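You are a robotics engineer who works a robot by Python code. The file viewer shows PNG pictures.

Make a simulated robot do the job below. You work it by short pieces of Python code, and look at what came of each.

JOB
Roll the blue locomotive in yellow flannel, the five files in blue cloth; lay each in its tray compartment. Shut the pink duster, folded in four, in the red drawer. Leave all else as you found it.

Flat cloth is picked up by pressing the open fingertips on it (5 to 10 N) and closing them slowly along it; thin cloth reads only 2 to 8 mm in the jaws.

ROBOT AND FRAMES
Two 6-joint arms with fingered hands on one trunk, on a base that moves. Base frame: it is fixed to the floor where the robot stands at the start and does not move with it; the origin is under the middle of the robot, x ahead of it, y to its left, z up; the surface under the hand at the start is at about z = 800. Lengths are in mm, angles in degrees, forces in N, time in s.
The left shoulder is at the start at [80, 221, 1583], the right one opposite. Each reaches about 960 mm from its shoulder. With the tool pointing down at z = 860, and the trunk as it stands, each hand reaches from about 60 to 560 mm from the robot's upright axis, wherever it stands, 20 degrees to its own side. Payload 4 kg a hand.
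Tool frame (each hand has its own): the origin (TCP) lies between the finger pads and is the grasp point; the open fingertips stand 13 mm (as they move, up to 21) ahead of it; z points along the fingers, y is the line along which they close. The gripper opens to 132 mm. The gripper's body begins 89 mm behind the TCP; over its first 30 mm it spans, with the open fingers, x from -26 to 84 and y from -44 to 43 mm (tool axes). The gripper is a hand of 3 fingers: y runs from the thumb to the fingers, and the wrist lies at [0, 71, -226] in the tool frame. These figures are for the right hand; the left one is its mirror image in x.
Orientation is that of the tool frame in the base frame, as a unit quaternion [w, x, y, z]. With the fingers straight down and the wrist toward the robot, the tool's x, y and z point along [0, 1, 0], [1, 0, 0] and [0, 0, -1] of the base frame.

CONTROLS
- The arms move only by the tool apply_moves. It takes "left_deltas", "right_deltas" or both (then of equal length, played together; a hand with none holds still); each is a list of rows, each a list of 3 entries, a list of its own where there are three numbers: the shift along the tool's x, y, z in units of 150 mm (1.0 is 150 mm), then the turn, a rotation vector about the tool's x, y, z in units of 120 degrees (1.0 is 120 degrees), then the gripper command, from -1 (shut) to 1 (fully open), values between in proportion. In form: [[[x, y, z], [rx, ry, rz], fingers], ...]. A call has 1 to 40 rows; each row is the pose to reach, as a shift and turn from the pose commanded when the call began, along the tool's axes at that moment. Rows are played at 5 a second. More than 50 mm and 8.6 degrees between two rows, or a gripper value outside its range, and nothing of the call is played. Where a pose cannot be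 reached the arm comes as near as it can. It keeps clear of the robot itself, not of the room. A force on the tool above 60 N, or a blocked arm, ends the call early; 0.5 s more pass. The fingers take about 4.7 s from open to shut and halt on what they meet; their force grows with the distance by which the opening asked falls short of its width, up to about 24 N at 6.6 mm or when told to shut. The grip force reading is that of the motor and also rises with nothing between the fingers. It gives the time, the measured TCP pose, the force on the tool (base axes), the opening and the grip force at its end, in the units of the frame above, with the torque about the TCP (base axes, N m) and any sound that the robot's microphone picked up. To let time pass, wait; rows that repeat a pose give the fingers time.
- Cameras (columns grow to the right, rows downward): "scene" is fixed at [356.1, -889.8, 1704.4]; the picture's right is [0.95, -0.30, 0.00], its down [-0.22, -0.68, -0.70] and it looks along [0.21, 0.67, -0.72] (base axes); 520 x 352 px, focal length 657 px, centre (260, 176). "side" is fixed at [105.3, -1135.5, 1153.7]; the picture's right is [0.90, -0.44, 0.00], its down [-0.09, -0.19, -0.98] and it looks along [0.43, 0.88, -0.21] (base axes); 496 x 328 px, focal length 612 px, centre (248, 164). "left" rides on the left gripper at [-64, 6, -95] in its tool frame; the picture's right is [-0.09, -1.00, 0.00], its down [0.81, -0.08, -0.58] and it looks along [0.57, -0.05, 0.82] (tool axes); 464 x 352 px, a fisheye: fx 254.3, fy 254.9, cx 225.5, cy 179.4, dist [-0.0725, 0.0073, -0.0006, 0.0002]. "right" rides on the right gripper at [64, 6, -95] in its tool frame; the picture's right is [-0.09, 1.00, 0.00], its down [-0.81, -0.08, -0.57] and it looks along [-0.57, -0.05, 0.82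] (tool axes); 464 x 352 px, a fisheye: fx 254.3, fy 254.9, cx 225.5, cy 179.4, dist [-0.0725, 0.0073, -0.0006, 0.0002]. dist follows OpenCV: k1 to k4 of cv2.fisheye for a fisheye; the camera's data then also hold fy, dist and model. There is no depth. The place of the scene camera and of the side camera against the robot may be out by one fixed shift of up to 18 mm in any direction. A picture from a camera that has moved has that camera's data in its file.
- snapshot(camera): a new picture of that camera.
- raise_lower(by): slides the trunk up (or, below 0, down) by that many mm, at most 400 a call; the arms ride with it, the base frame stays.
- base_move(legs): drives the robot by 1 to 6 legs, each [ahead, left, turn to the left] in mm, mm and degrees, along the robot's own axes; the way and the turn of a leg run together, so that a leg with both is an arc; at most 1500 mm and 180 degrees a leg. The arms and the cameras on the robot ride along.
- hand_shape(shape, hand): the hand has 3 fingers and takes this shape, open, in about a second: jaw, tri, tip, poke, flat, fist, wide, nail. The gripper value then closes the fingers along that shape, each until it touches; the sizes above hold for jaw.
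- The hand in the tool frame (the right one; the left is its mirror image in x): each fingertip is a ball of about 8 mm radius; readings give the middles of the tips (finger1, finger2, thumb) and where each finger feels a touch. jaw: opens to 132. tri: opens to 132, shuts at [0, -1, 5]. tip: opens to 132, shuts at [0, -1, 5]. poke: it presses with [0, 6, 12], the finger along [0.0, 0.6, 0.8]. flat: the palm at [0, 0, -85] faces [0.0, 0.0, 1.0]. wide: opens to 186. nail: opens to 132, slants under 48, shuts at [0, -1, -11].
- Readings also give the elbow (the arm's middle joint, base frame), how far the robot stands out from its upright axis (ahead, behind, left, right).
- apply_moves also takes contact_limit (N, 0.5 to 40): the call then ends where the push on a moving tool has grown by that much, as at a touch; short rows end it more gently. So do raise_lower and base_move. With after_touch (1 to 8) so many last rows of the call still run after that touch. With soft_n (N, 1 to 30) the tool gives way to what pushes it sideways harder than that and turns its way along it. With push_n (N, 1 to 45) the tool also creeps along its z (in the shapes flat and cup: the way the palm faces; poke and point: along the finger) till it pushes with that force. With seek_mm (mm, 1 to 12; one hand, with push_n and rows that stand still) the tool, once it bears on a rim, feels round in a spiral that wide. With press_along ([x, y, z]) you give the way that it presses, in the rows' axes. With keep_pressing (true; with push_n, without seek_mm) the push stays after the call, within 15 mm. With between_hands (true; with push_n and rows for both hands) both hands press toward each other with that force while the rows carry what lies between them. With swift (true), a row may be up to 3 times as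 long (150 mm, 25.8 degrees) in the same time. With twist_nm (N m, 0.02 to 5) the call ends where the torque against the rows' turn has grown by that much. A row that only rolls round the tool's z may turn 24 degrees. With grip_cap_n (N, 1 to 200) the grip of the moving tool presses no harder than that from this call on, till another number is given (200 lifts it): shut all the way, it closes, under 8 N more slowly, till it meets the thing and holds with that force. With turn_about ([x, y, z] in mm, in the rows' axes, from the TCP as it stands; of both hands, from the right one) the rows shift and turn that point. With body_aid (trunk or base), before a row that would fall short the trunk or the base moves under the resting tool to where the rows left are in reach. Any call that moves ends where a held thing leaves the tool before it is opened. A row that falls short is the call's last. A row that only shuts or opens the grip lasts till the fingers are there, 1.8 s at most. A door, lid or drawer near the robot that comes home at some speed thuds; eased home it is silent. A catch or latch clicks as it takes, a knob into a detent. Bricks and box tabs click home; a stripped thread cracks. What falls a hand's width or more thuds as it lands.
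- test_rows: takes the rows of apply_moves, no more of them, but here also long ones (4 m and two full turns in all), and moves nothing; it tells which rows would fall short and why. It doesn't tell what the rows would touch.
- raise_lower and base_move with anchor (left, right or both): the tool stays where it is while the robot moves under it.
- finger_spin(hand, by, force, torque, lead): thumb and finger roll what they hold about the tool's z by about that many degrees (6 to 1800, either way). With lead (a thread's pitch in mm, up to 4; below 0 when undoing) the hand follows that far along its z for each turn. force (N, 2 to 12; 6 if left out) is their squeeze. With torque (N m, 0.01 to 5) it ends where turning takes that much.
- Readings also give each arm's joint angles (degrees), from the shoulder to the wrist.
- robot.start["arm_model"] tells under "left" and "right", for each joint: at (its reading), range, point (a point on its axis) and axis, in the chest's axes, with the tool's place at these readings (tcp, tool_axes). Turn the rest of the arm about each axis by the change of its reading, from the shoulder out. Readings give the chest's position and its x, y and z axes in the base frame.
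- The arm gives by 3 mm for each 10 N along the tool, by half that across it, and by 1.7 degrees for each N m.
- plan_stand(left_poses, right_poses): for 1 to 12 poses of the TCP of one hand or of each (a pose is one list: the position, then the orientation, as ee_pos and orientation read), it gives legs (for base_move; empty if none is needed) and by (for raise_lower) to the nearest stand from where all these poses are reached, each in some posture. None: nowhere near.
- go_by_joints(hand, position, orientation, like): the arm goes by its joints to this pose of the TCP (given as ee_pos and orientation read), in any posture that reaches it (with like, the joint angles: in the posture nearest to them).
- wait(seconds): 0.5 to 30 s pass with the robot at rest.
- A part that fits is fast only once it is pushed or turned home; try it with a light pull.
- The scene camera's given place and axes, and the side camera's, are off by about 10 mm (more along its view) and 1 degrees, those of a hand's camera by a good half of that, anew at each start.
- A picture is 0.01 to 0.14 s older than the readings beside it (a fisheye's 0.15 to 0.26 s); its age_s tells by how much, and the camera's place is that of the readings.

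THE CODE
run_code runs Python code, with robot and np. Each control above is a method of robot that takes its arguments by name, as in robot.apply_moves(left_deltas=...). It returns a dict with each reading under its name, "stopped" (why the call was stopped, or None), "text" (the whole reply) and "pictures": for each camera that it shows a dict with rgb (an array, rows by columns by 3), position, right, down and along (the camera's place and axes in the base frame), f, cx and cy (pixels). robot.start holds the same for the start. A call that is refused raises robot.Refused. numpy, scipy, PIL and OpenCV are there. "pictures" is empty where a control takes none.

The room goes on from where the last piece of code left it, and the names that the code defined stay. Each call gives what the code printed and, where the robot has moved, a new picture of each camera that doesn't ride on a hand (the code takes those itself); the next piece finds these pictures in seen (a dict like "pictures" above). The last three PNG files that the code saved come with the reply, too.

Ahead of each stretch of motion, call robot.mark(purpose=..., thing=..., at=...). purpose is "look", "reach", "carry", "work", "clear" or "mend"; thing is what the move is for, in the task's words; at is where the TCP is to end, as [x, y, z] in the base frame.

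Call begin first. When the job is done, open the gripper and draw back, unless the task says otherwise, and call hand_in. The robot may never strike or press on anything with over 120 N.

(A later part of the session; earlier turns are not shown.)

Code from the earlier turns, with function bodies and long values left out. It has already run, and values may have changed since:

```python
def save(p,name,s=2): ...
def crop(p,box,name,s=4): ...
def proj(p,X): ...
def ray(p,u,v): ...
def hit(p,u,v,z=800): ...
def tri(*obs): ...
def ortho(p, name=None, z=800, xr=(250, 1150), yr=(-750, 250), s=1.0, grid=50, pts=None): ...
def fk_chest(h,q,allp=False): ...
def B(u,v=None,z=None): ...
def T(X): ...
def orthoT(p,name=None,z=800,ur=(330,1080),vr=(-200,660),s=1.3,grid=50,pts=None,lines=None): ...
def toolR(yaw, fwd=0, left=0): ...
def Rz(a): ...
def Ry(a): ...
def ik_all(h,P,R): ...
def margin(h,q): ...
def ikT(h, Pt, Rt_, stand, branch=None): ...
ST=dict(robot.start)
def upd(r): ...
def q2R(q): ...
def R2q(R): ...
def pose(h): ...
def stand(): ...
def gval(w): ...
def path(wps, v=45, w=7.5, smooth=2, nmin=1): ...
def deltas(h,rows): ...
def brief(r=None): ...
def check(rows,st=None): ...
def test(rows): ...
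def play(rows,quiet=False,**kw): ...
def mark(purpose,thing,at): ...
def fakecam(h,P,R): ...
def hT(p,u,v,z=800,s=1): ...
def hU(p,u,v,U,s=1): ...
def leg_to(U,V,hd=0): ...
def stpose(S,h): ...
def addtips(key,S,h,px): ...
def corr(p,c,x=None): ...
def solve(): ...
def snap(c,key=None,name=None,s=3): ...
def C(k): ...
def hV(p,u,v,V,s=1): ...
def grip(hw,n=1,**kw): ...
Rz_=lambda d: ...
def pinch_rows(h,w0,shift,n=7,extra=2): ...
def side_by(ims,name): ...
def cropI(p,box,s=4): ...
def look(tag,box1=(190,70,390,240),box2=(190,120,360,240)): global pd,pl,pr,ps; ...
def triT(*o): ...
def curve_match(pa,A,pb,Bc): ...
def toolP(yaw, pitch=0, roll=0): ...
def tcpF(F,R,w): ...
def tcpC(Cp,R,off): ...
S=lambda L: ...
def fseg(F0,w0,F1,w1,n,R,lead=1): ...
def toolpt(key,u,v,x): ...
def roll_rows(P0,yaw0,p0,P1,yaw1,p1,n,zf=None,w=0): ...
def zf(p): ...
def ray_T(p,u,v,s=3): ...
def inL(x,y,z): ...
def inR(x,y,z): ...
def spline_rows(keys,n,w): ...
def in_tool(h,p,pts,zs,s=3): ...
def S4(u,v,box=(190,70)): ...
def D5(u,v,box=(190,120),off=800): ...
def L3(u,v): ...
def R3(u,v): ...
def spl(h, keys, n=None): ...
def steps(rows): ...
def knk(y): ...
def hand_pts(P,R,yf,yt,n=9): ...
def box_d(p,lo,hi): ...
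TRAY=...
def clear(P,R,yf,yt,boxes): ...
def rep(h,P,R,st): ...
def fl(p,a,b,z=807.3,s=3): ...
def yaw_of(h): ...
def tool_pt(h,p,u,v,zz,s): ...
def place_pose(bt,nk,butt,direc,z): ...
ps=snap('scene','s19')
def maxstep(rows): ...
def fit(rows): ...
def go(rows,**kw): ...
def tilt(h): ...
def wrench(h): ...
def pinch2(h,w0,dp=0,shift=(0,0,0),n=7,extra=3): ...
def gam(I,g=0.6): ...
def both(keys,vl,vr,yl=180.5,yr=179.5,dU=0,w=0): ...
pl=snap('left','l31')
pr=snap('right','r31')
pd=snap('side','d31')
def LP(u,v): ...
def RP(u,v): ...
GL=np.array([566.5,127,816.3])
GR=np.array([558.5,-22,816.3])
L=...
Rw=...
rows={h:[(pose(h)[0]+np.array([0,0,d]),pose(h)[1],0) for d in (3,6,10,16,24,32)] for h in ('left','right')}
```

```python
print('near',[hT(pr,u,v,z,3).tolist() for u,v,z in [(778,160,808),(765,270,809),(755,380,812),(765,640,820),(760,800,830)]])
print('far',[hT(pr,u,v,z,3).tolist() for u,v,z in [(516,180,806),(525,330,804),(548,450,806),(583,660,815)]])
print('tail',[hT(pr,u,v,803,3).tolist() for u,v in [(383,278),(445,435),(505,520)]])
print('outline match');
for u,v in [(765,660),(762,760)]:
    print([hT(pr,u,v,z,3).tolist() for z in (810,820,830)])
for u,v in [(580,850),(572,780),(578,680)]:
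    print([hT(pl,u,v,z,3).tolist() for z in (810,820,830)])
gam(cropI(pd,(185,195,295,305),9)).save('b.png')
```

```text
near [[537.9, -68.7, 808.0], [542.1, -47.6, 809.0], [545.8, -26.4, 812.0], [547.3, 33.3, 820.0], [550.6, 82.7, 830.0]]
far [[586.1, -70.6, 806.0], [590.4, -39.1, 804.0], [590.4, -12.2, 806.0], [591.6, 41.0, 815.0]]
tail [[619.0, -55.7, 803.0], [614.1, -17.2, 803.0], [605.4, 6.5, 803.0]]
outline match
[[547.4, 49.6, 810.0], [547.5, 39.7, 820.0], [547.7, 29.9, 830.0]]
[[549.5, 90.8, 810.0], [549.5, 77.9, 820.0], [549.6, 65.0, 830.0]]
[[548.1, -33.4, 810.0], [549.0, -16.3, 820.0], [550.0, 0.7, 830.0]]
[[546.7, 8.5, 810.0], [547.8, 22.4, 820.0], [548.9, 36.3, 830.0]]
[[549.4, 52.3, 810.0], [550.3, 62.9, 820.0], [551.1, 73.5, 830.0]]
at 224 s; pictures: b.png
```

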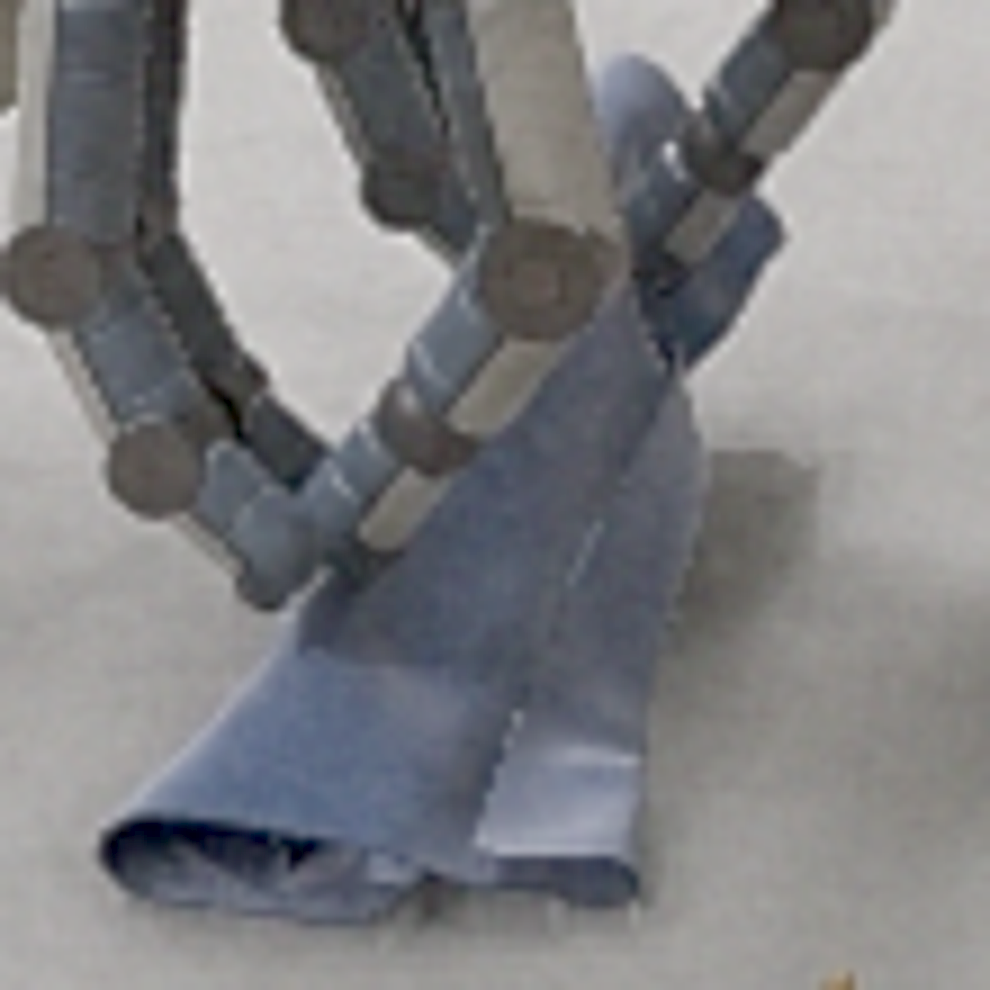

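```python
GR=np.array([567,-4,815.0]); Pl,Rl=pose('left')
mark('mend','files rolled in blue cloth',GR)
Rw=spl('right',[(0,None,(179,2),56),(3,(567,-4,846),(179,1),56),(5,(567,-4,846),(179,1),56),(7,GR+[0,0,12],(179,1),56),(9,GR+[0,0,1],(179,1),56),(10,GR,(179,1),56)])
r=go({'right':Rw})
if r and not r['stopped']:
    r=play({'right':[(GR,toolP(179,1),0)]*6},grip_cap_n=11)
for h in ('left','right'): print(h,ST[h+'_fingertips'],ST[h+'_gripper_width'],ST[h+'_finger_force'],ST.get(h+'_touch'))
look('s35',(160,220,360,352),(150,200,330,320))
```

```text
right max step 11.2 0.4
right n 10 min margin 20.1 end q [-26, 2, 0, 95, -20, -61, -149]
t=226.7 stopped=None
 left P[566.6 127.4 849. ] yaw 179 z[ 0.03  0.   -1.  ] F[-0.4  0.  -1.1] w 15.0 gf 11.1 q[-21, -1, 0, 104, -15, -64, -158]
 right P[567.1  -4.1 815.1] yaw 179 z[ 0.02 -0.   -1.  ] F[-0.4 -0.2  1.1] w 56.0 gf 0.0 q[-26, 2, 0, 96, -20, -61, -149]
 stand [5.9100e+01 4.4300e+01 2.0000e-01 1.4057e+03]
 extra {'right_touch': [None, [-13.4, 36.0, 13.8], None], "right joints allow a turn about the tool's z of": [40.0, -10.0]}
t=228.5 stopped=None
 left P[566.5 127.5 849.1] yaw 179 z[ 0.03 -0.   -1.  ] F[-0.8  0.2 -0.6] w 14.7 gf 11.4 q[-21, -1, 0, 104, -15, -64, -158]
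 right P[566.9  -3.6 815.5] yaw 179 z[ 0.02  0.   -1.  ] F[ 0.7 -0.4  2.3] w 13.4 gf 0.0 q[-26, 2, 0, 96, -19, -61, -150]
 stand [5.9000e+01 4.4300e+01 2.0000e-01 1.4058e+03]
 extra {'left_mean force': [-0.26, 0.47, -0.9], 'left_touch': [None, [11.4, 7.3, 8.5], None], 'right_mean force': [-0.06, -0.62, 0.82], "right joints allow a turn about the tool's z of": [40.0, -10.0]}
left [[-13.0, 11.3, 3.7], [11.8, 13.0, 4.0], [-0.7, -13.9, 1.6]] 14.7 11.4 [None, [11.4, 7.3, 8.5], None]
right [[12.8, 16.6, 5.9], [-12.1, 16.4, 5.9], [0.3, -17.0, 4.9]] 13.4 0.0 [None, [-13.4, 36.0, 13.8], None]
at 230 s; pictures: scene, side, b.png, a.png, c.png
```

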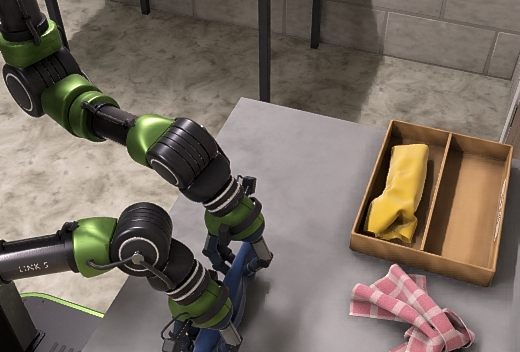

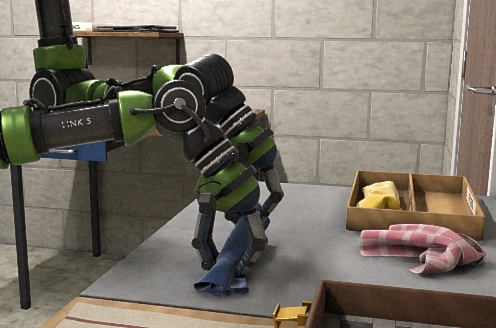

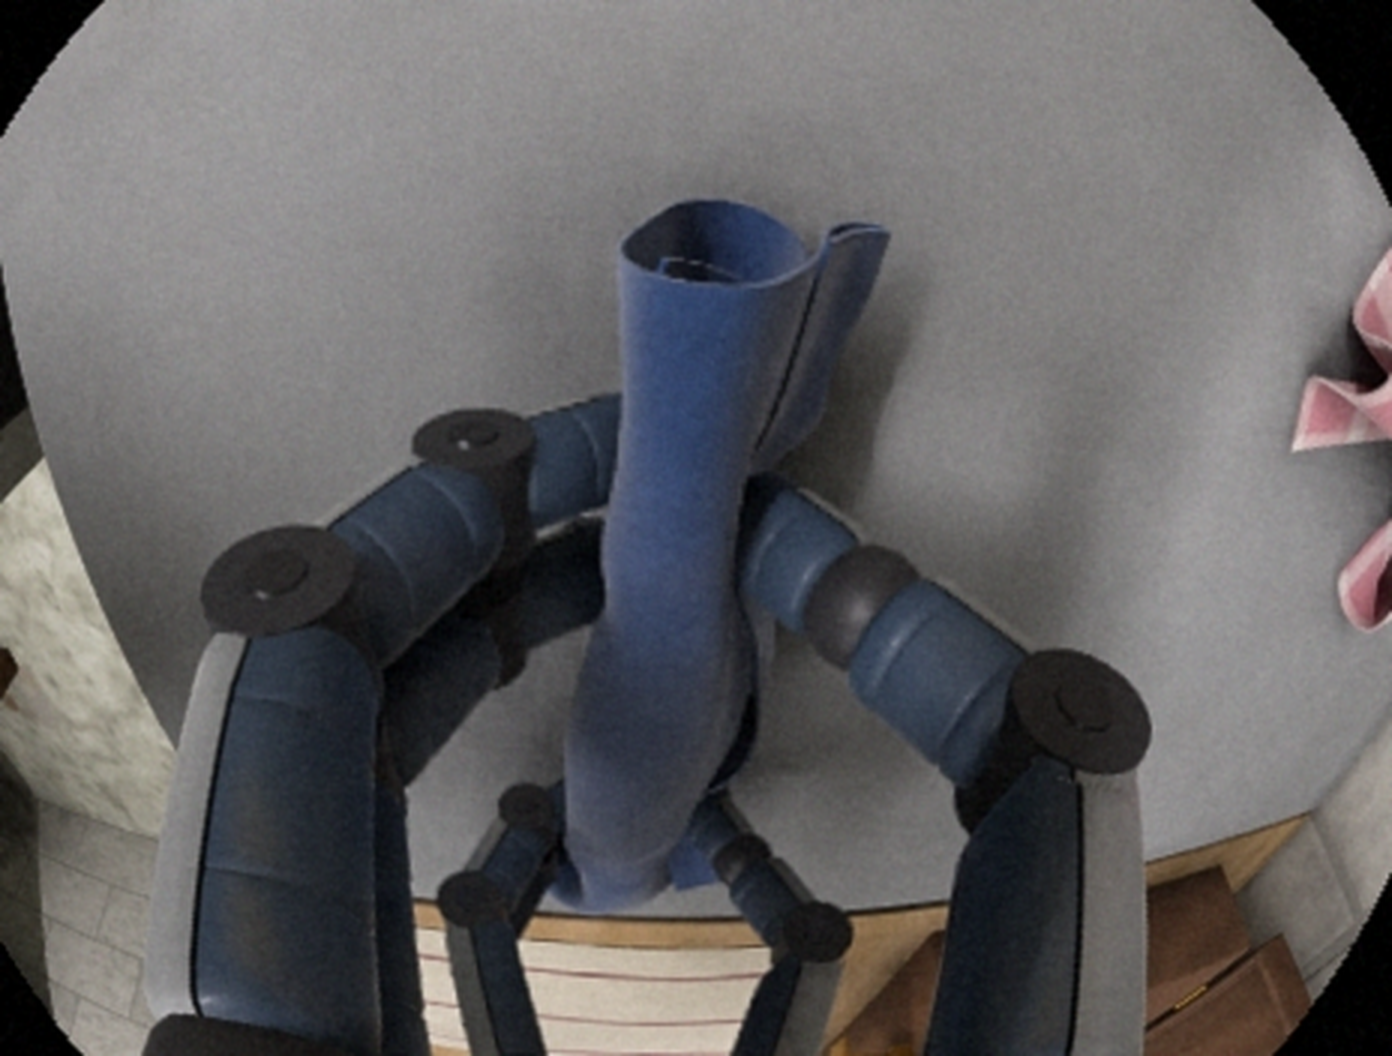

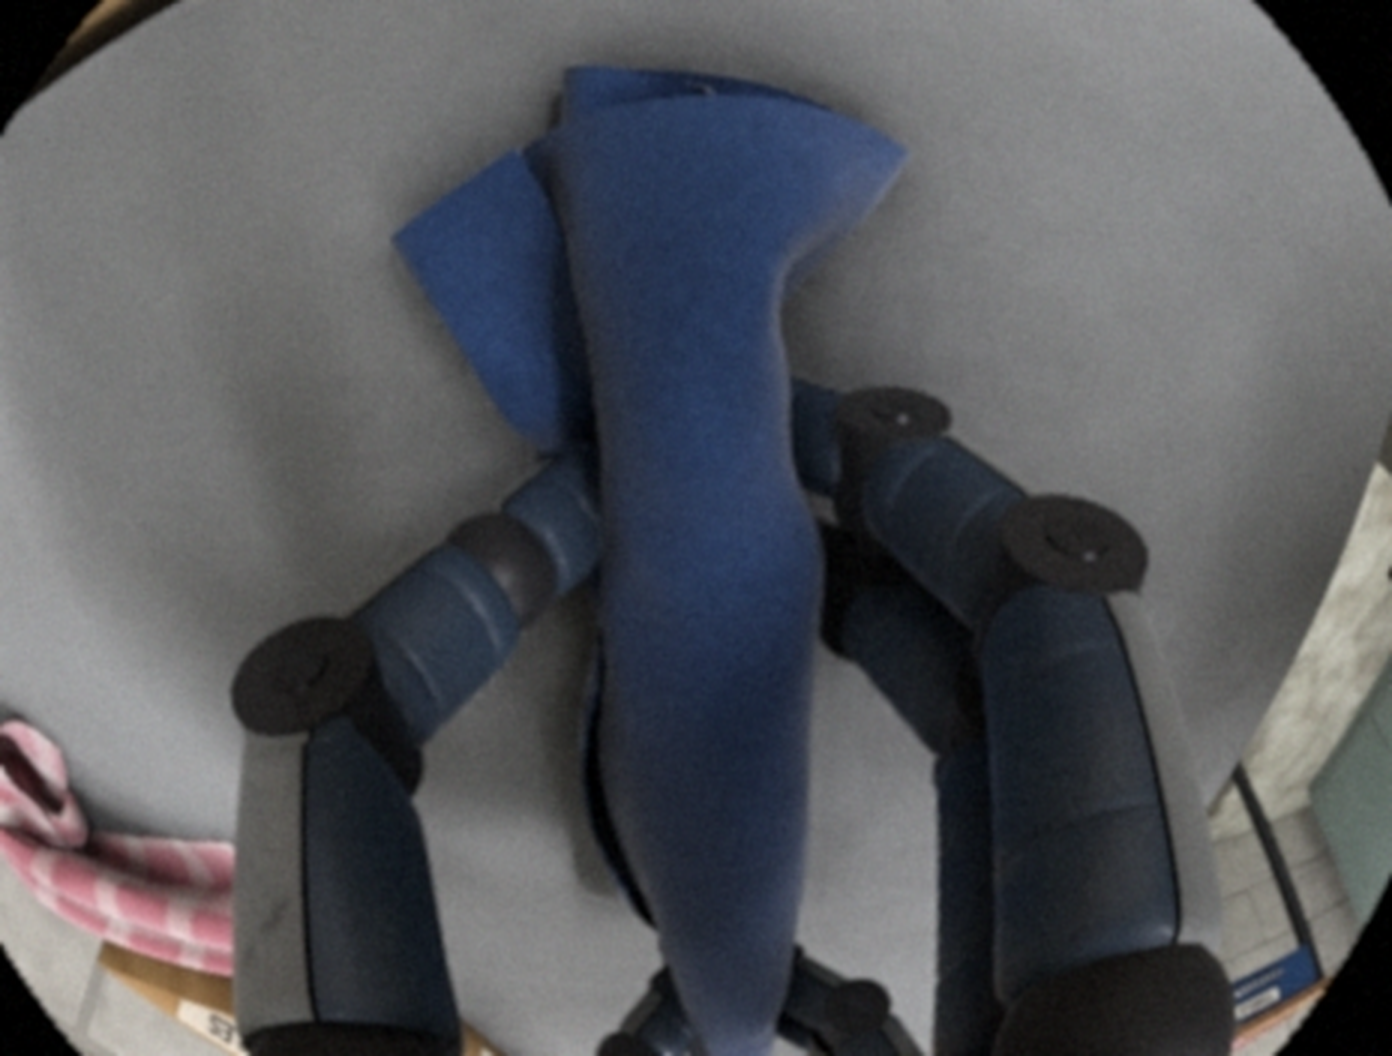

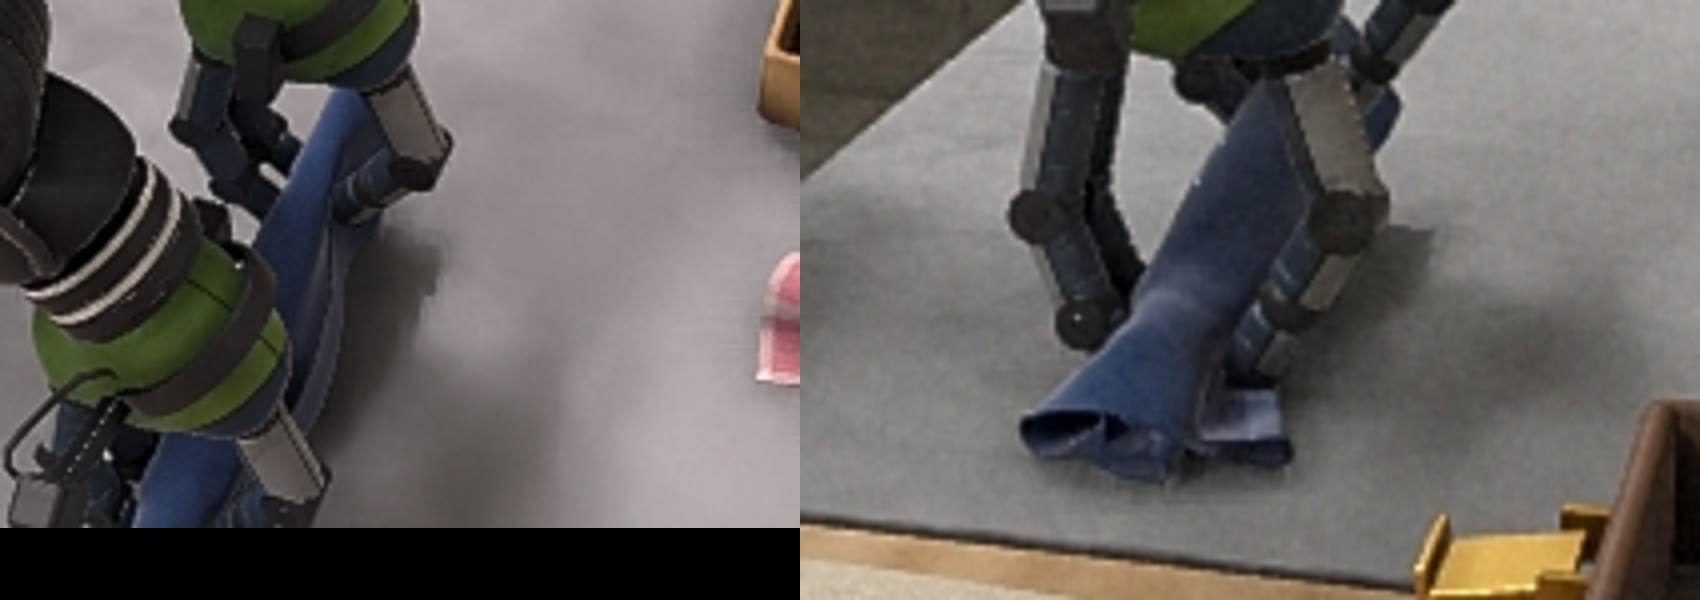

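```python
mark('carry','files rolled in blue cloth',(887,493,835))
Rw=spl('right',[(0,None,(179,1),0),(1,(567,-3.6,818),(179,1),0),(3,(567,-4,832),(179,1.5),0),(7,(570,-5,862),(179,2),0)])
L=spl('left',[(0,None,(179,2),0),(3,(566.5,127.5,850),(179,2),0),(7,(570,127.5,871),(179,2),0)])
r=go({'left':L,'right':Rw})
for h in ('left','right'): print(h,ST[h+'_fingertips'],ST[h+'_gripper_width'],ST[h+'_finger_force'],ST.get(h+'_touch'))
look('s36',(160,200,360,352),(150,180,330,320))
```

```text
left max step 7.8 0.3
right max step 7.9 0.4
left n 7 min margin 12.9 end q [-21, 1, 0, 106, -14, -67, -159]
right n 7 min margin 20.2 end q [-25, 3, 0, 102, -19, -67, -152]
t=232.1 stopped=None
 left P[569.9 127.5 871.6] yaw 179 z[ 0.04  0.   -1.  ] F[-0.9  0.2 -0.3] w 12.5 gf 4.7 q[-21, 0, 0, 107, -15, -67, -159]
 right P[570.   -5.7 861.6] yaw 179 z[ 0.03  0.   -1.  ] F[ 0.3 -0.2 -1.4] w 6.1 gf 10.5 q[-26, 2, 0, 103, -19, -68, -152]
 stand [5.9400e+01 4.4200e+01 2.0000e-01 1.4057e+03]
 extra {'left_touch': [None, [12.6, 5.7, 6.6], None], 'right_touch': [None, [-11.0, 2.6, 7.4], None], "left joints allow a turn about the tool's z of": [10.0, -40.0], "right joints allow a turn about the tool's z of": [40.0, -10.0]}
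left [[-12.1, 10.5, 5.5], [11.8, 13.0, 4.0], [0.0, -14.0, 3.2]] 12.5 4.7 [None, [12.6, 5.7, 6.6], None]
right [[12.4, 11.8, 5.8], [-12.1, 9.7, 7.2], [0.3, -17.0, 4.9]] 6.1 10.5 [None, [-11.0, 2.6, 7.4], None]
at 234 s; pictures: scene, side, b.png, a.png, c.png
```

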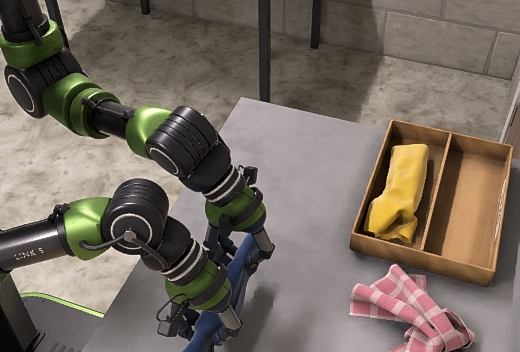

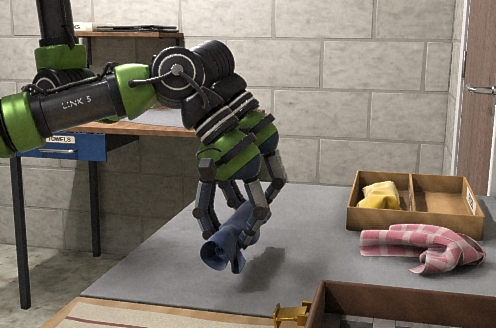

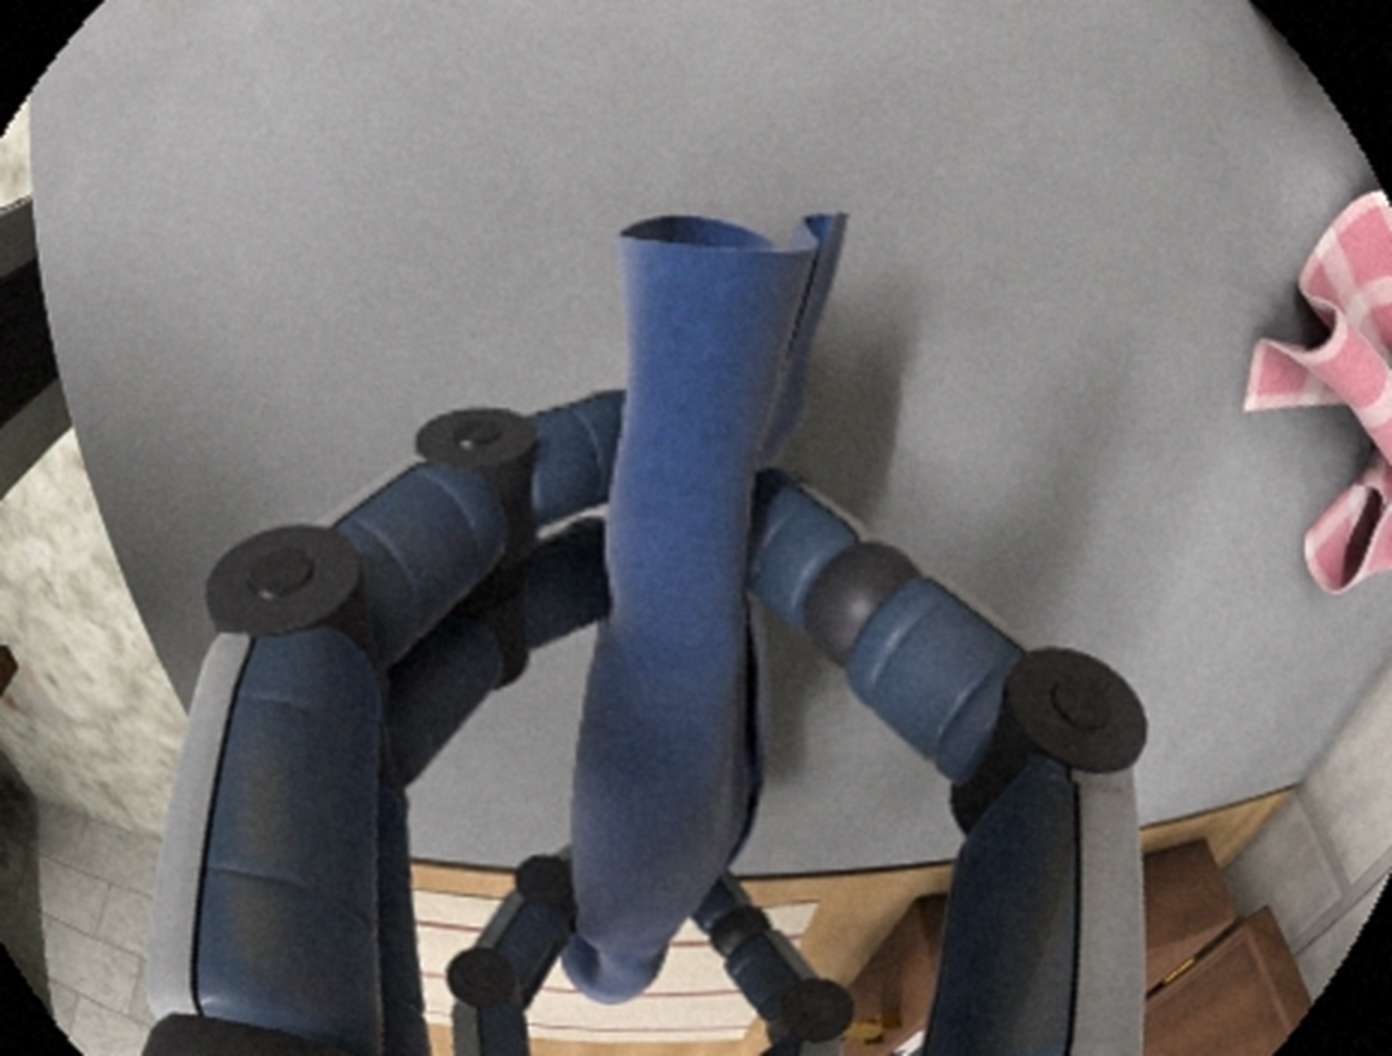

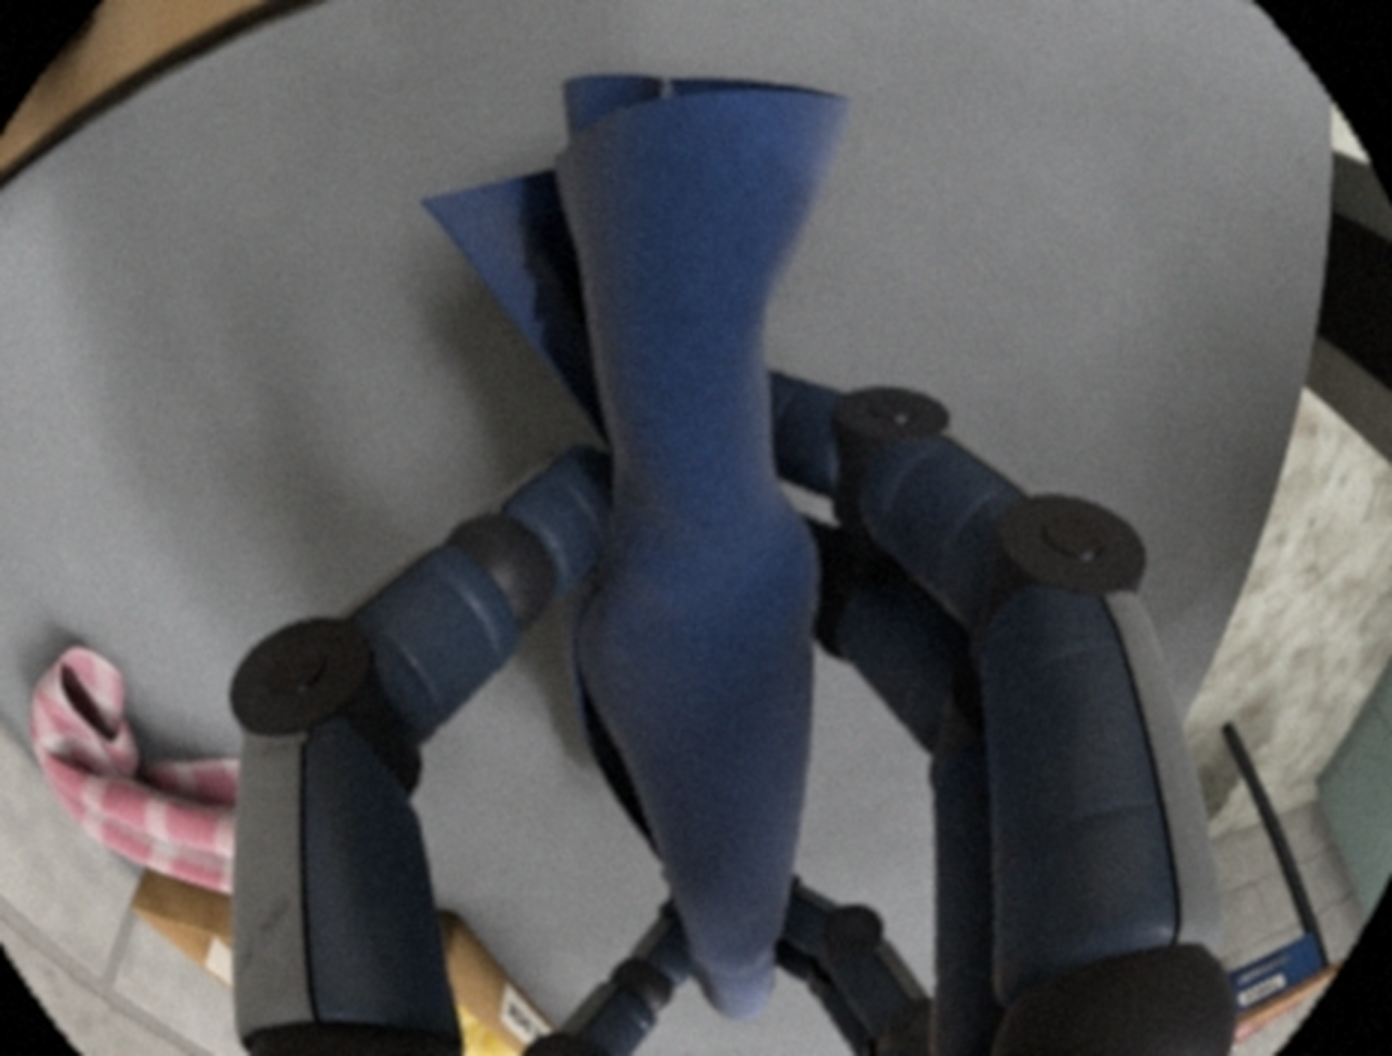

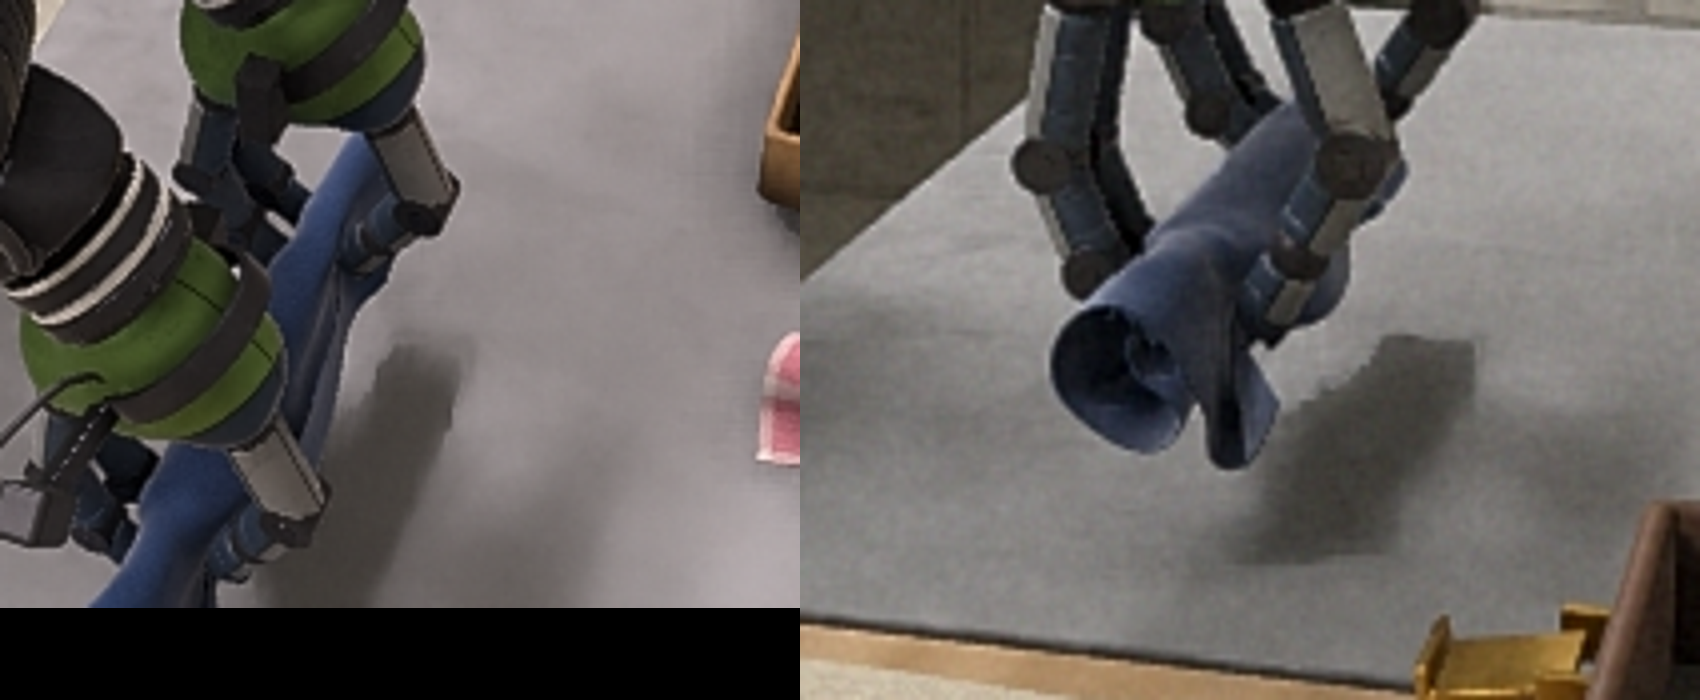

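```python
print('bottom right end',hV(pd,150+(1150-800)/5,180+452/5,-68),hV(pd,150+(1230-800)/5,180+468/5,-58))
lg=leg_to(137,411,0); print(lg)
r=upd(robot.base_move(legs=[lg])); brief(r)
for h in ('left','right'): print(h,ST[h+'_fingertips'],ST[h+'_gripper_width'],ST[h+'_finger_force'],ST.get(h+'_touch'))
look('s37',(260,60,520,290),(250,110,490,260))
```

```text
bottom right end [572.4 -68.  839.2] [591.9 -58.  832.6]
[78.24327885540121, 366.62591333913144, -0.20000000000000284]
t=247.8 stopped=None
 left P[651.6 497.7 871.5] yaw 179 z[ 0.04 -0.   -1.  ] F[-0.7  1.1  0. ] w 11.5 gf 5.2 q[-21, 0, 0, 107, -15, -67, -159]
 right P[651.3 365.  861.7] yaw 179 z[ 0.03 -0.   -1.  ] F[ 0.4 -1.1 -1. ] w 6.1 gf 11.3 q[-26, 2, 0, 103, -19, -68, -151]
 stand [ 1.4070e+02  4.1540e+02 -1.0000e-01  1.4057e+03]
 extra {'left_touch': [None, [12.1, 5.9, 7.1], None], 'right_touch': [None, [-11.5, 2.6, 7.1], None]}
left [[-12.1, 10.5, 5.5], [11.8, 13.0, 4.0], [0.0, -14.0, 3.2]] 11.5 5.2 [None, [12.1, 5.9, 7.1], None]
right [[12.4, 11.8, 5.8], [-12.1, 9.7, 7.2], [0.3, -17.0, 4.9]] 6.1 11.3 [None, [-11.5, 2.6, 7.1], None]
at 248 s; pictures: scene, side, b.png, a.png
```

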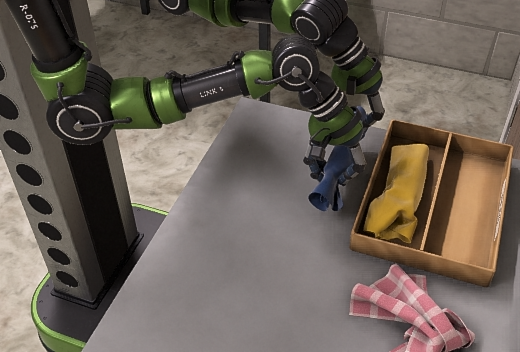

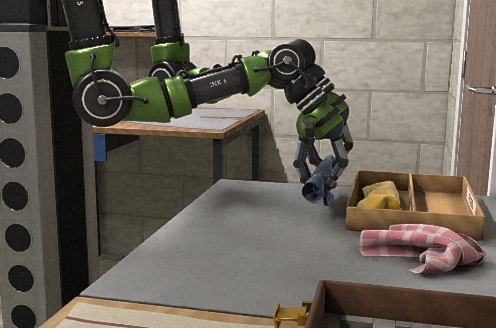

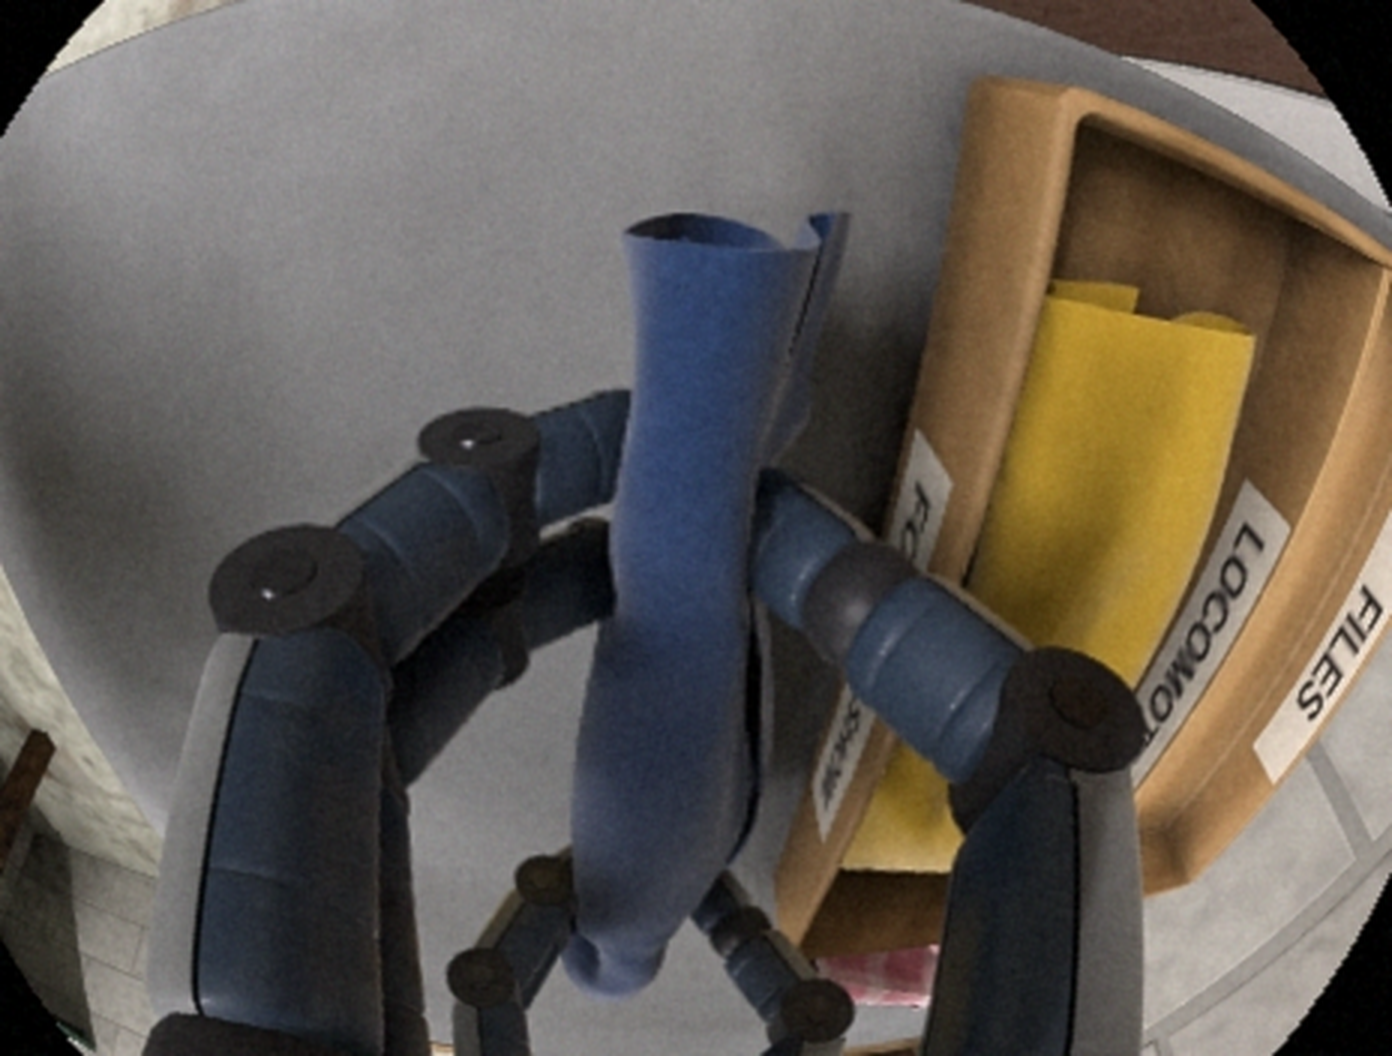

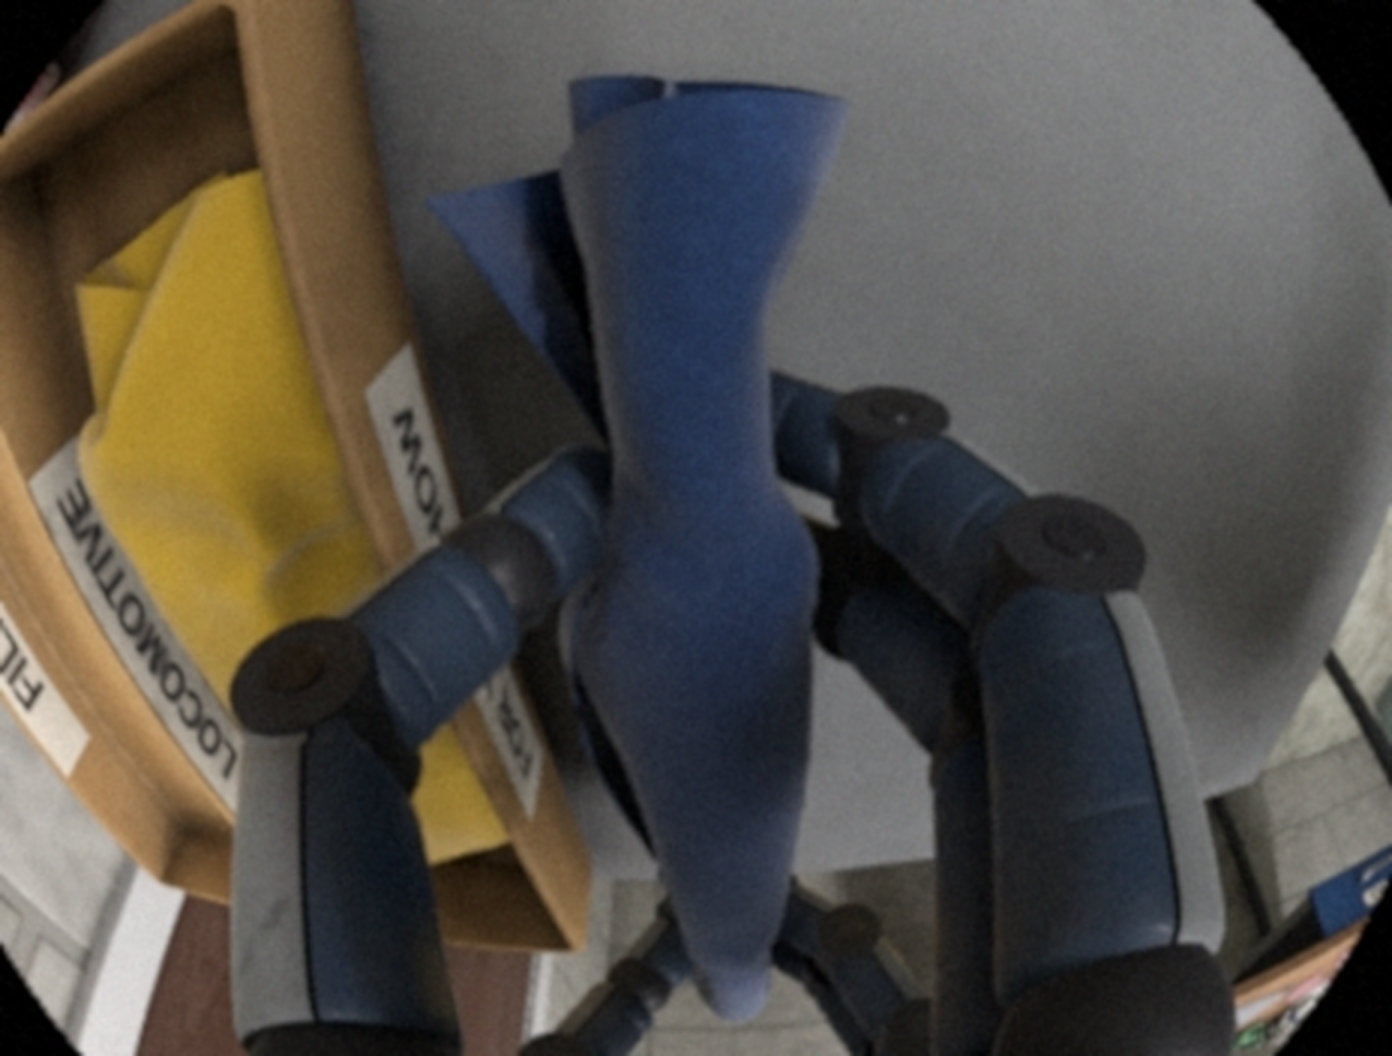

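```python
K=[(3,672,888,2),(6,750,897,2),(9,830,893,0),(11,856,872,-3),(13,865,848,-6),(14,869,837,-6),(16,881,828,-4)]
Rw=spl('right',[(0,None,(179,2),0)]+[(t,(u,360,z),(179,p),0) for t,u,z,p in K])
L=spl('left',[(0,None,(179,2),0)]+[(t,(u,493,z+12),(179,p),0) for t,u,z,p in K])
for (P,R,_),(P2,R2,_) in list(zip(Rw,L))[8:]: print(P.round(),clear(P,R,11,-17,{k:TRAY[k] for k in ('div','far')}),clear(P2,R2,12,-14,{k:TRAY[k] for k in ('div','far')}))
r=go({'left':L,'right':Rw})
if r:
    for h in ('left','right'): print(h,ST[h+'_fingertips'],ST[h+'_gripper_width'],ST[h+'_finger_force'])
    look('s38',(340,90,520,290),(330,130,496,260))
```

```text
[830. 360. 893.] {'div': np.float64(36.3), 'far': np.float64(95.1)} {'div': np.float64(48.3), 'far': np.float64(104.1)}
[846. 360. 885.] {'div': np.float64(27.5), 'far': np.float64(77.1)} {'div': np.float64(39.5), 'far': np.float64(86.2)}
[856. 360. 872.] {'div': np.float64(18.0), 'far': np.float64(60.4)} {'div': np.float64(28.8), 'far': np.float64(69.7)}
[861. 360. 860.] {'div': np.float64(12.6), 'far': np.float64(47.9)} {'div': np.float64(20.5), 'far': np.float64(57.3)}
[865. 360. 848.] {'div': np.float64(10.1), 'far': np.float64(36.4)} {'div': np.float64(15.1), 'far': np.float64(45.8)}
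[869. 360. 837.] {'div': np.float64(7.6), 'far': np.float64(26.3)} {'div': np.float64(13.2), 'far': np.float64(35.5)}
[874. 360. 831.] {'div': np.float64(8.9), 'far': np.float64(18.8)} {'div': np.float64(14.4), 'far': np.float64(27.9)}
[881. 360. 828.] {'div': np.float64(12.0), 'far': np.float64(13.2)} {'div': np.float64(17.9), 'far': np.float64(22.1)}
left max step 29.6 1.9
right max step 29.5 1.9
left n 16 min margin 7.1 end q [-13, 47, 0, 31, -11, -43, -162]
right n 16 min margin -99 end q None
t=252.3 stopped=None
 left P[881.4 491.7 839.4] yaw 179 z[-0.07  0.   -1.  ] F[-0.8  0.7 -0.3] w 11.2 gf 4.8 q[-13, 44, 0, 37, -10, -46, -163]
 right P[882.6 359.7 826.9] yaw 179 z[-0.07  0.01 -1.  ] F[-0.2 -0.8 -0.7] w 6.4 gf 11.1 q[-16, 50, 0, 23, -15, -39, -155]
 stand [ 1.4330e+02  4.1350e+02 -1.0000e-01  1.4057e+03]
 extra {'left_touch': [None, [11.1, 5.3, 7.1], None], 'right_touch': [None, [-10.6, 2.7, 7.5], None], "left joints allow a turn about the tool's z of": [0.0, -20.0], "right joints allow a turn about the tool's z of": [0.0, -10.0]}
left [[-12.1, 10.5, 5.5], [11.9, 11.4, 5.2], [-0.2, -13.8, 4.7]] 11.2 4.8
right [[12.4, 11.8, 5.8], [-12.1, 9.7, 7.2], [0.3, -17.0, 4.9]] 6.4 11.1
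at 252 s; pictures: scene, side, b.png, a.png, c.png
```

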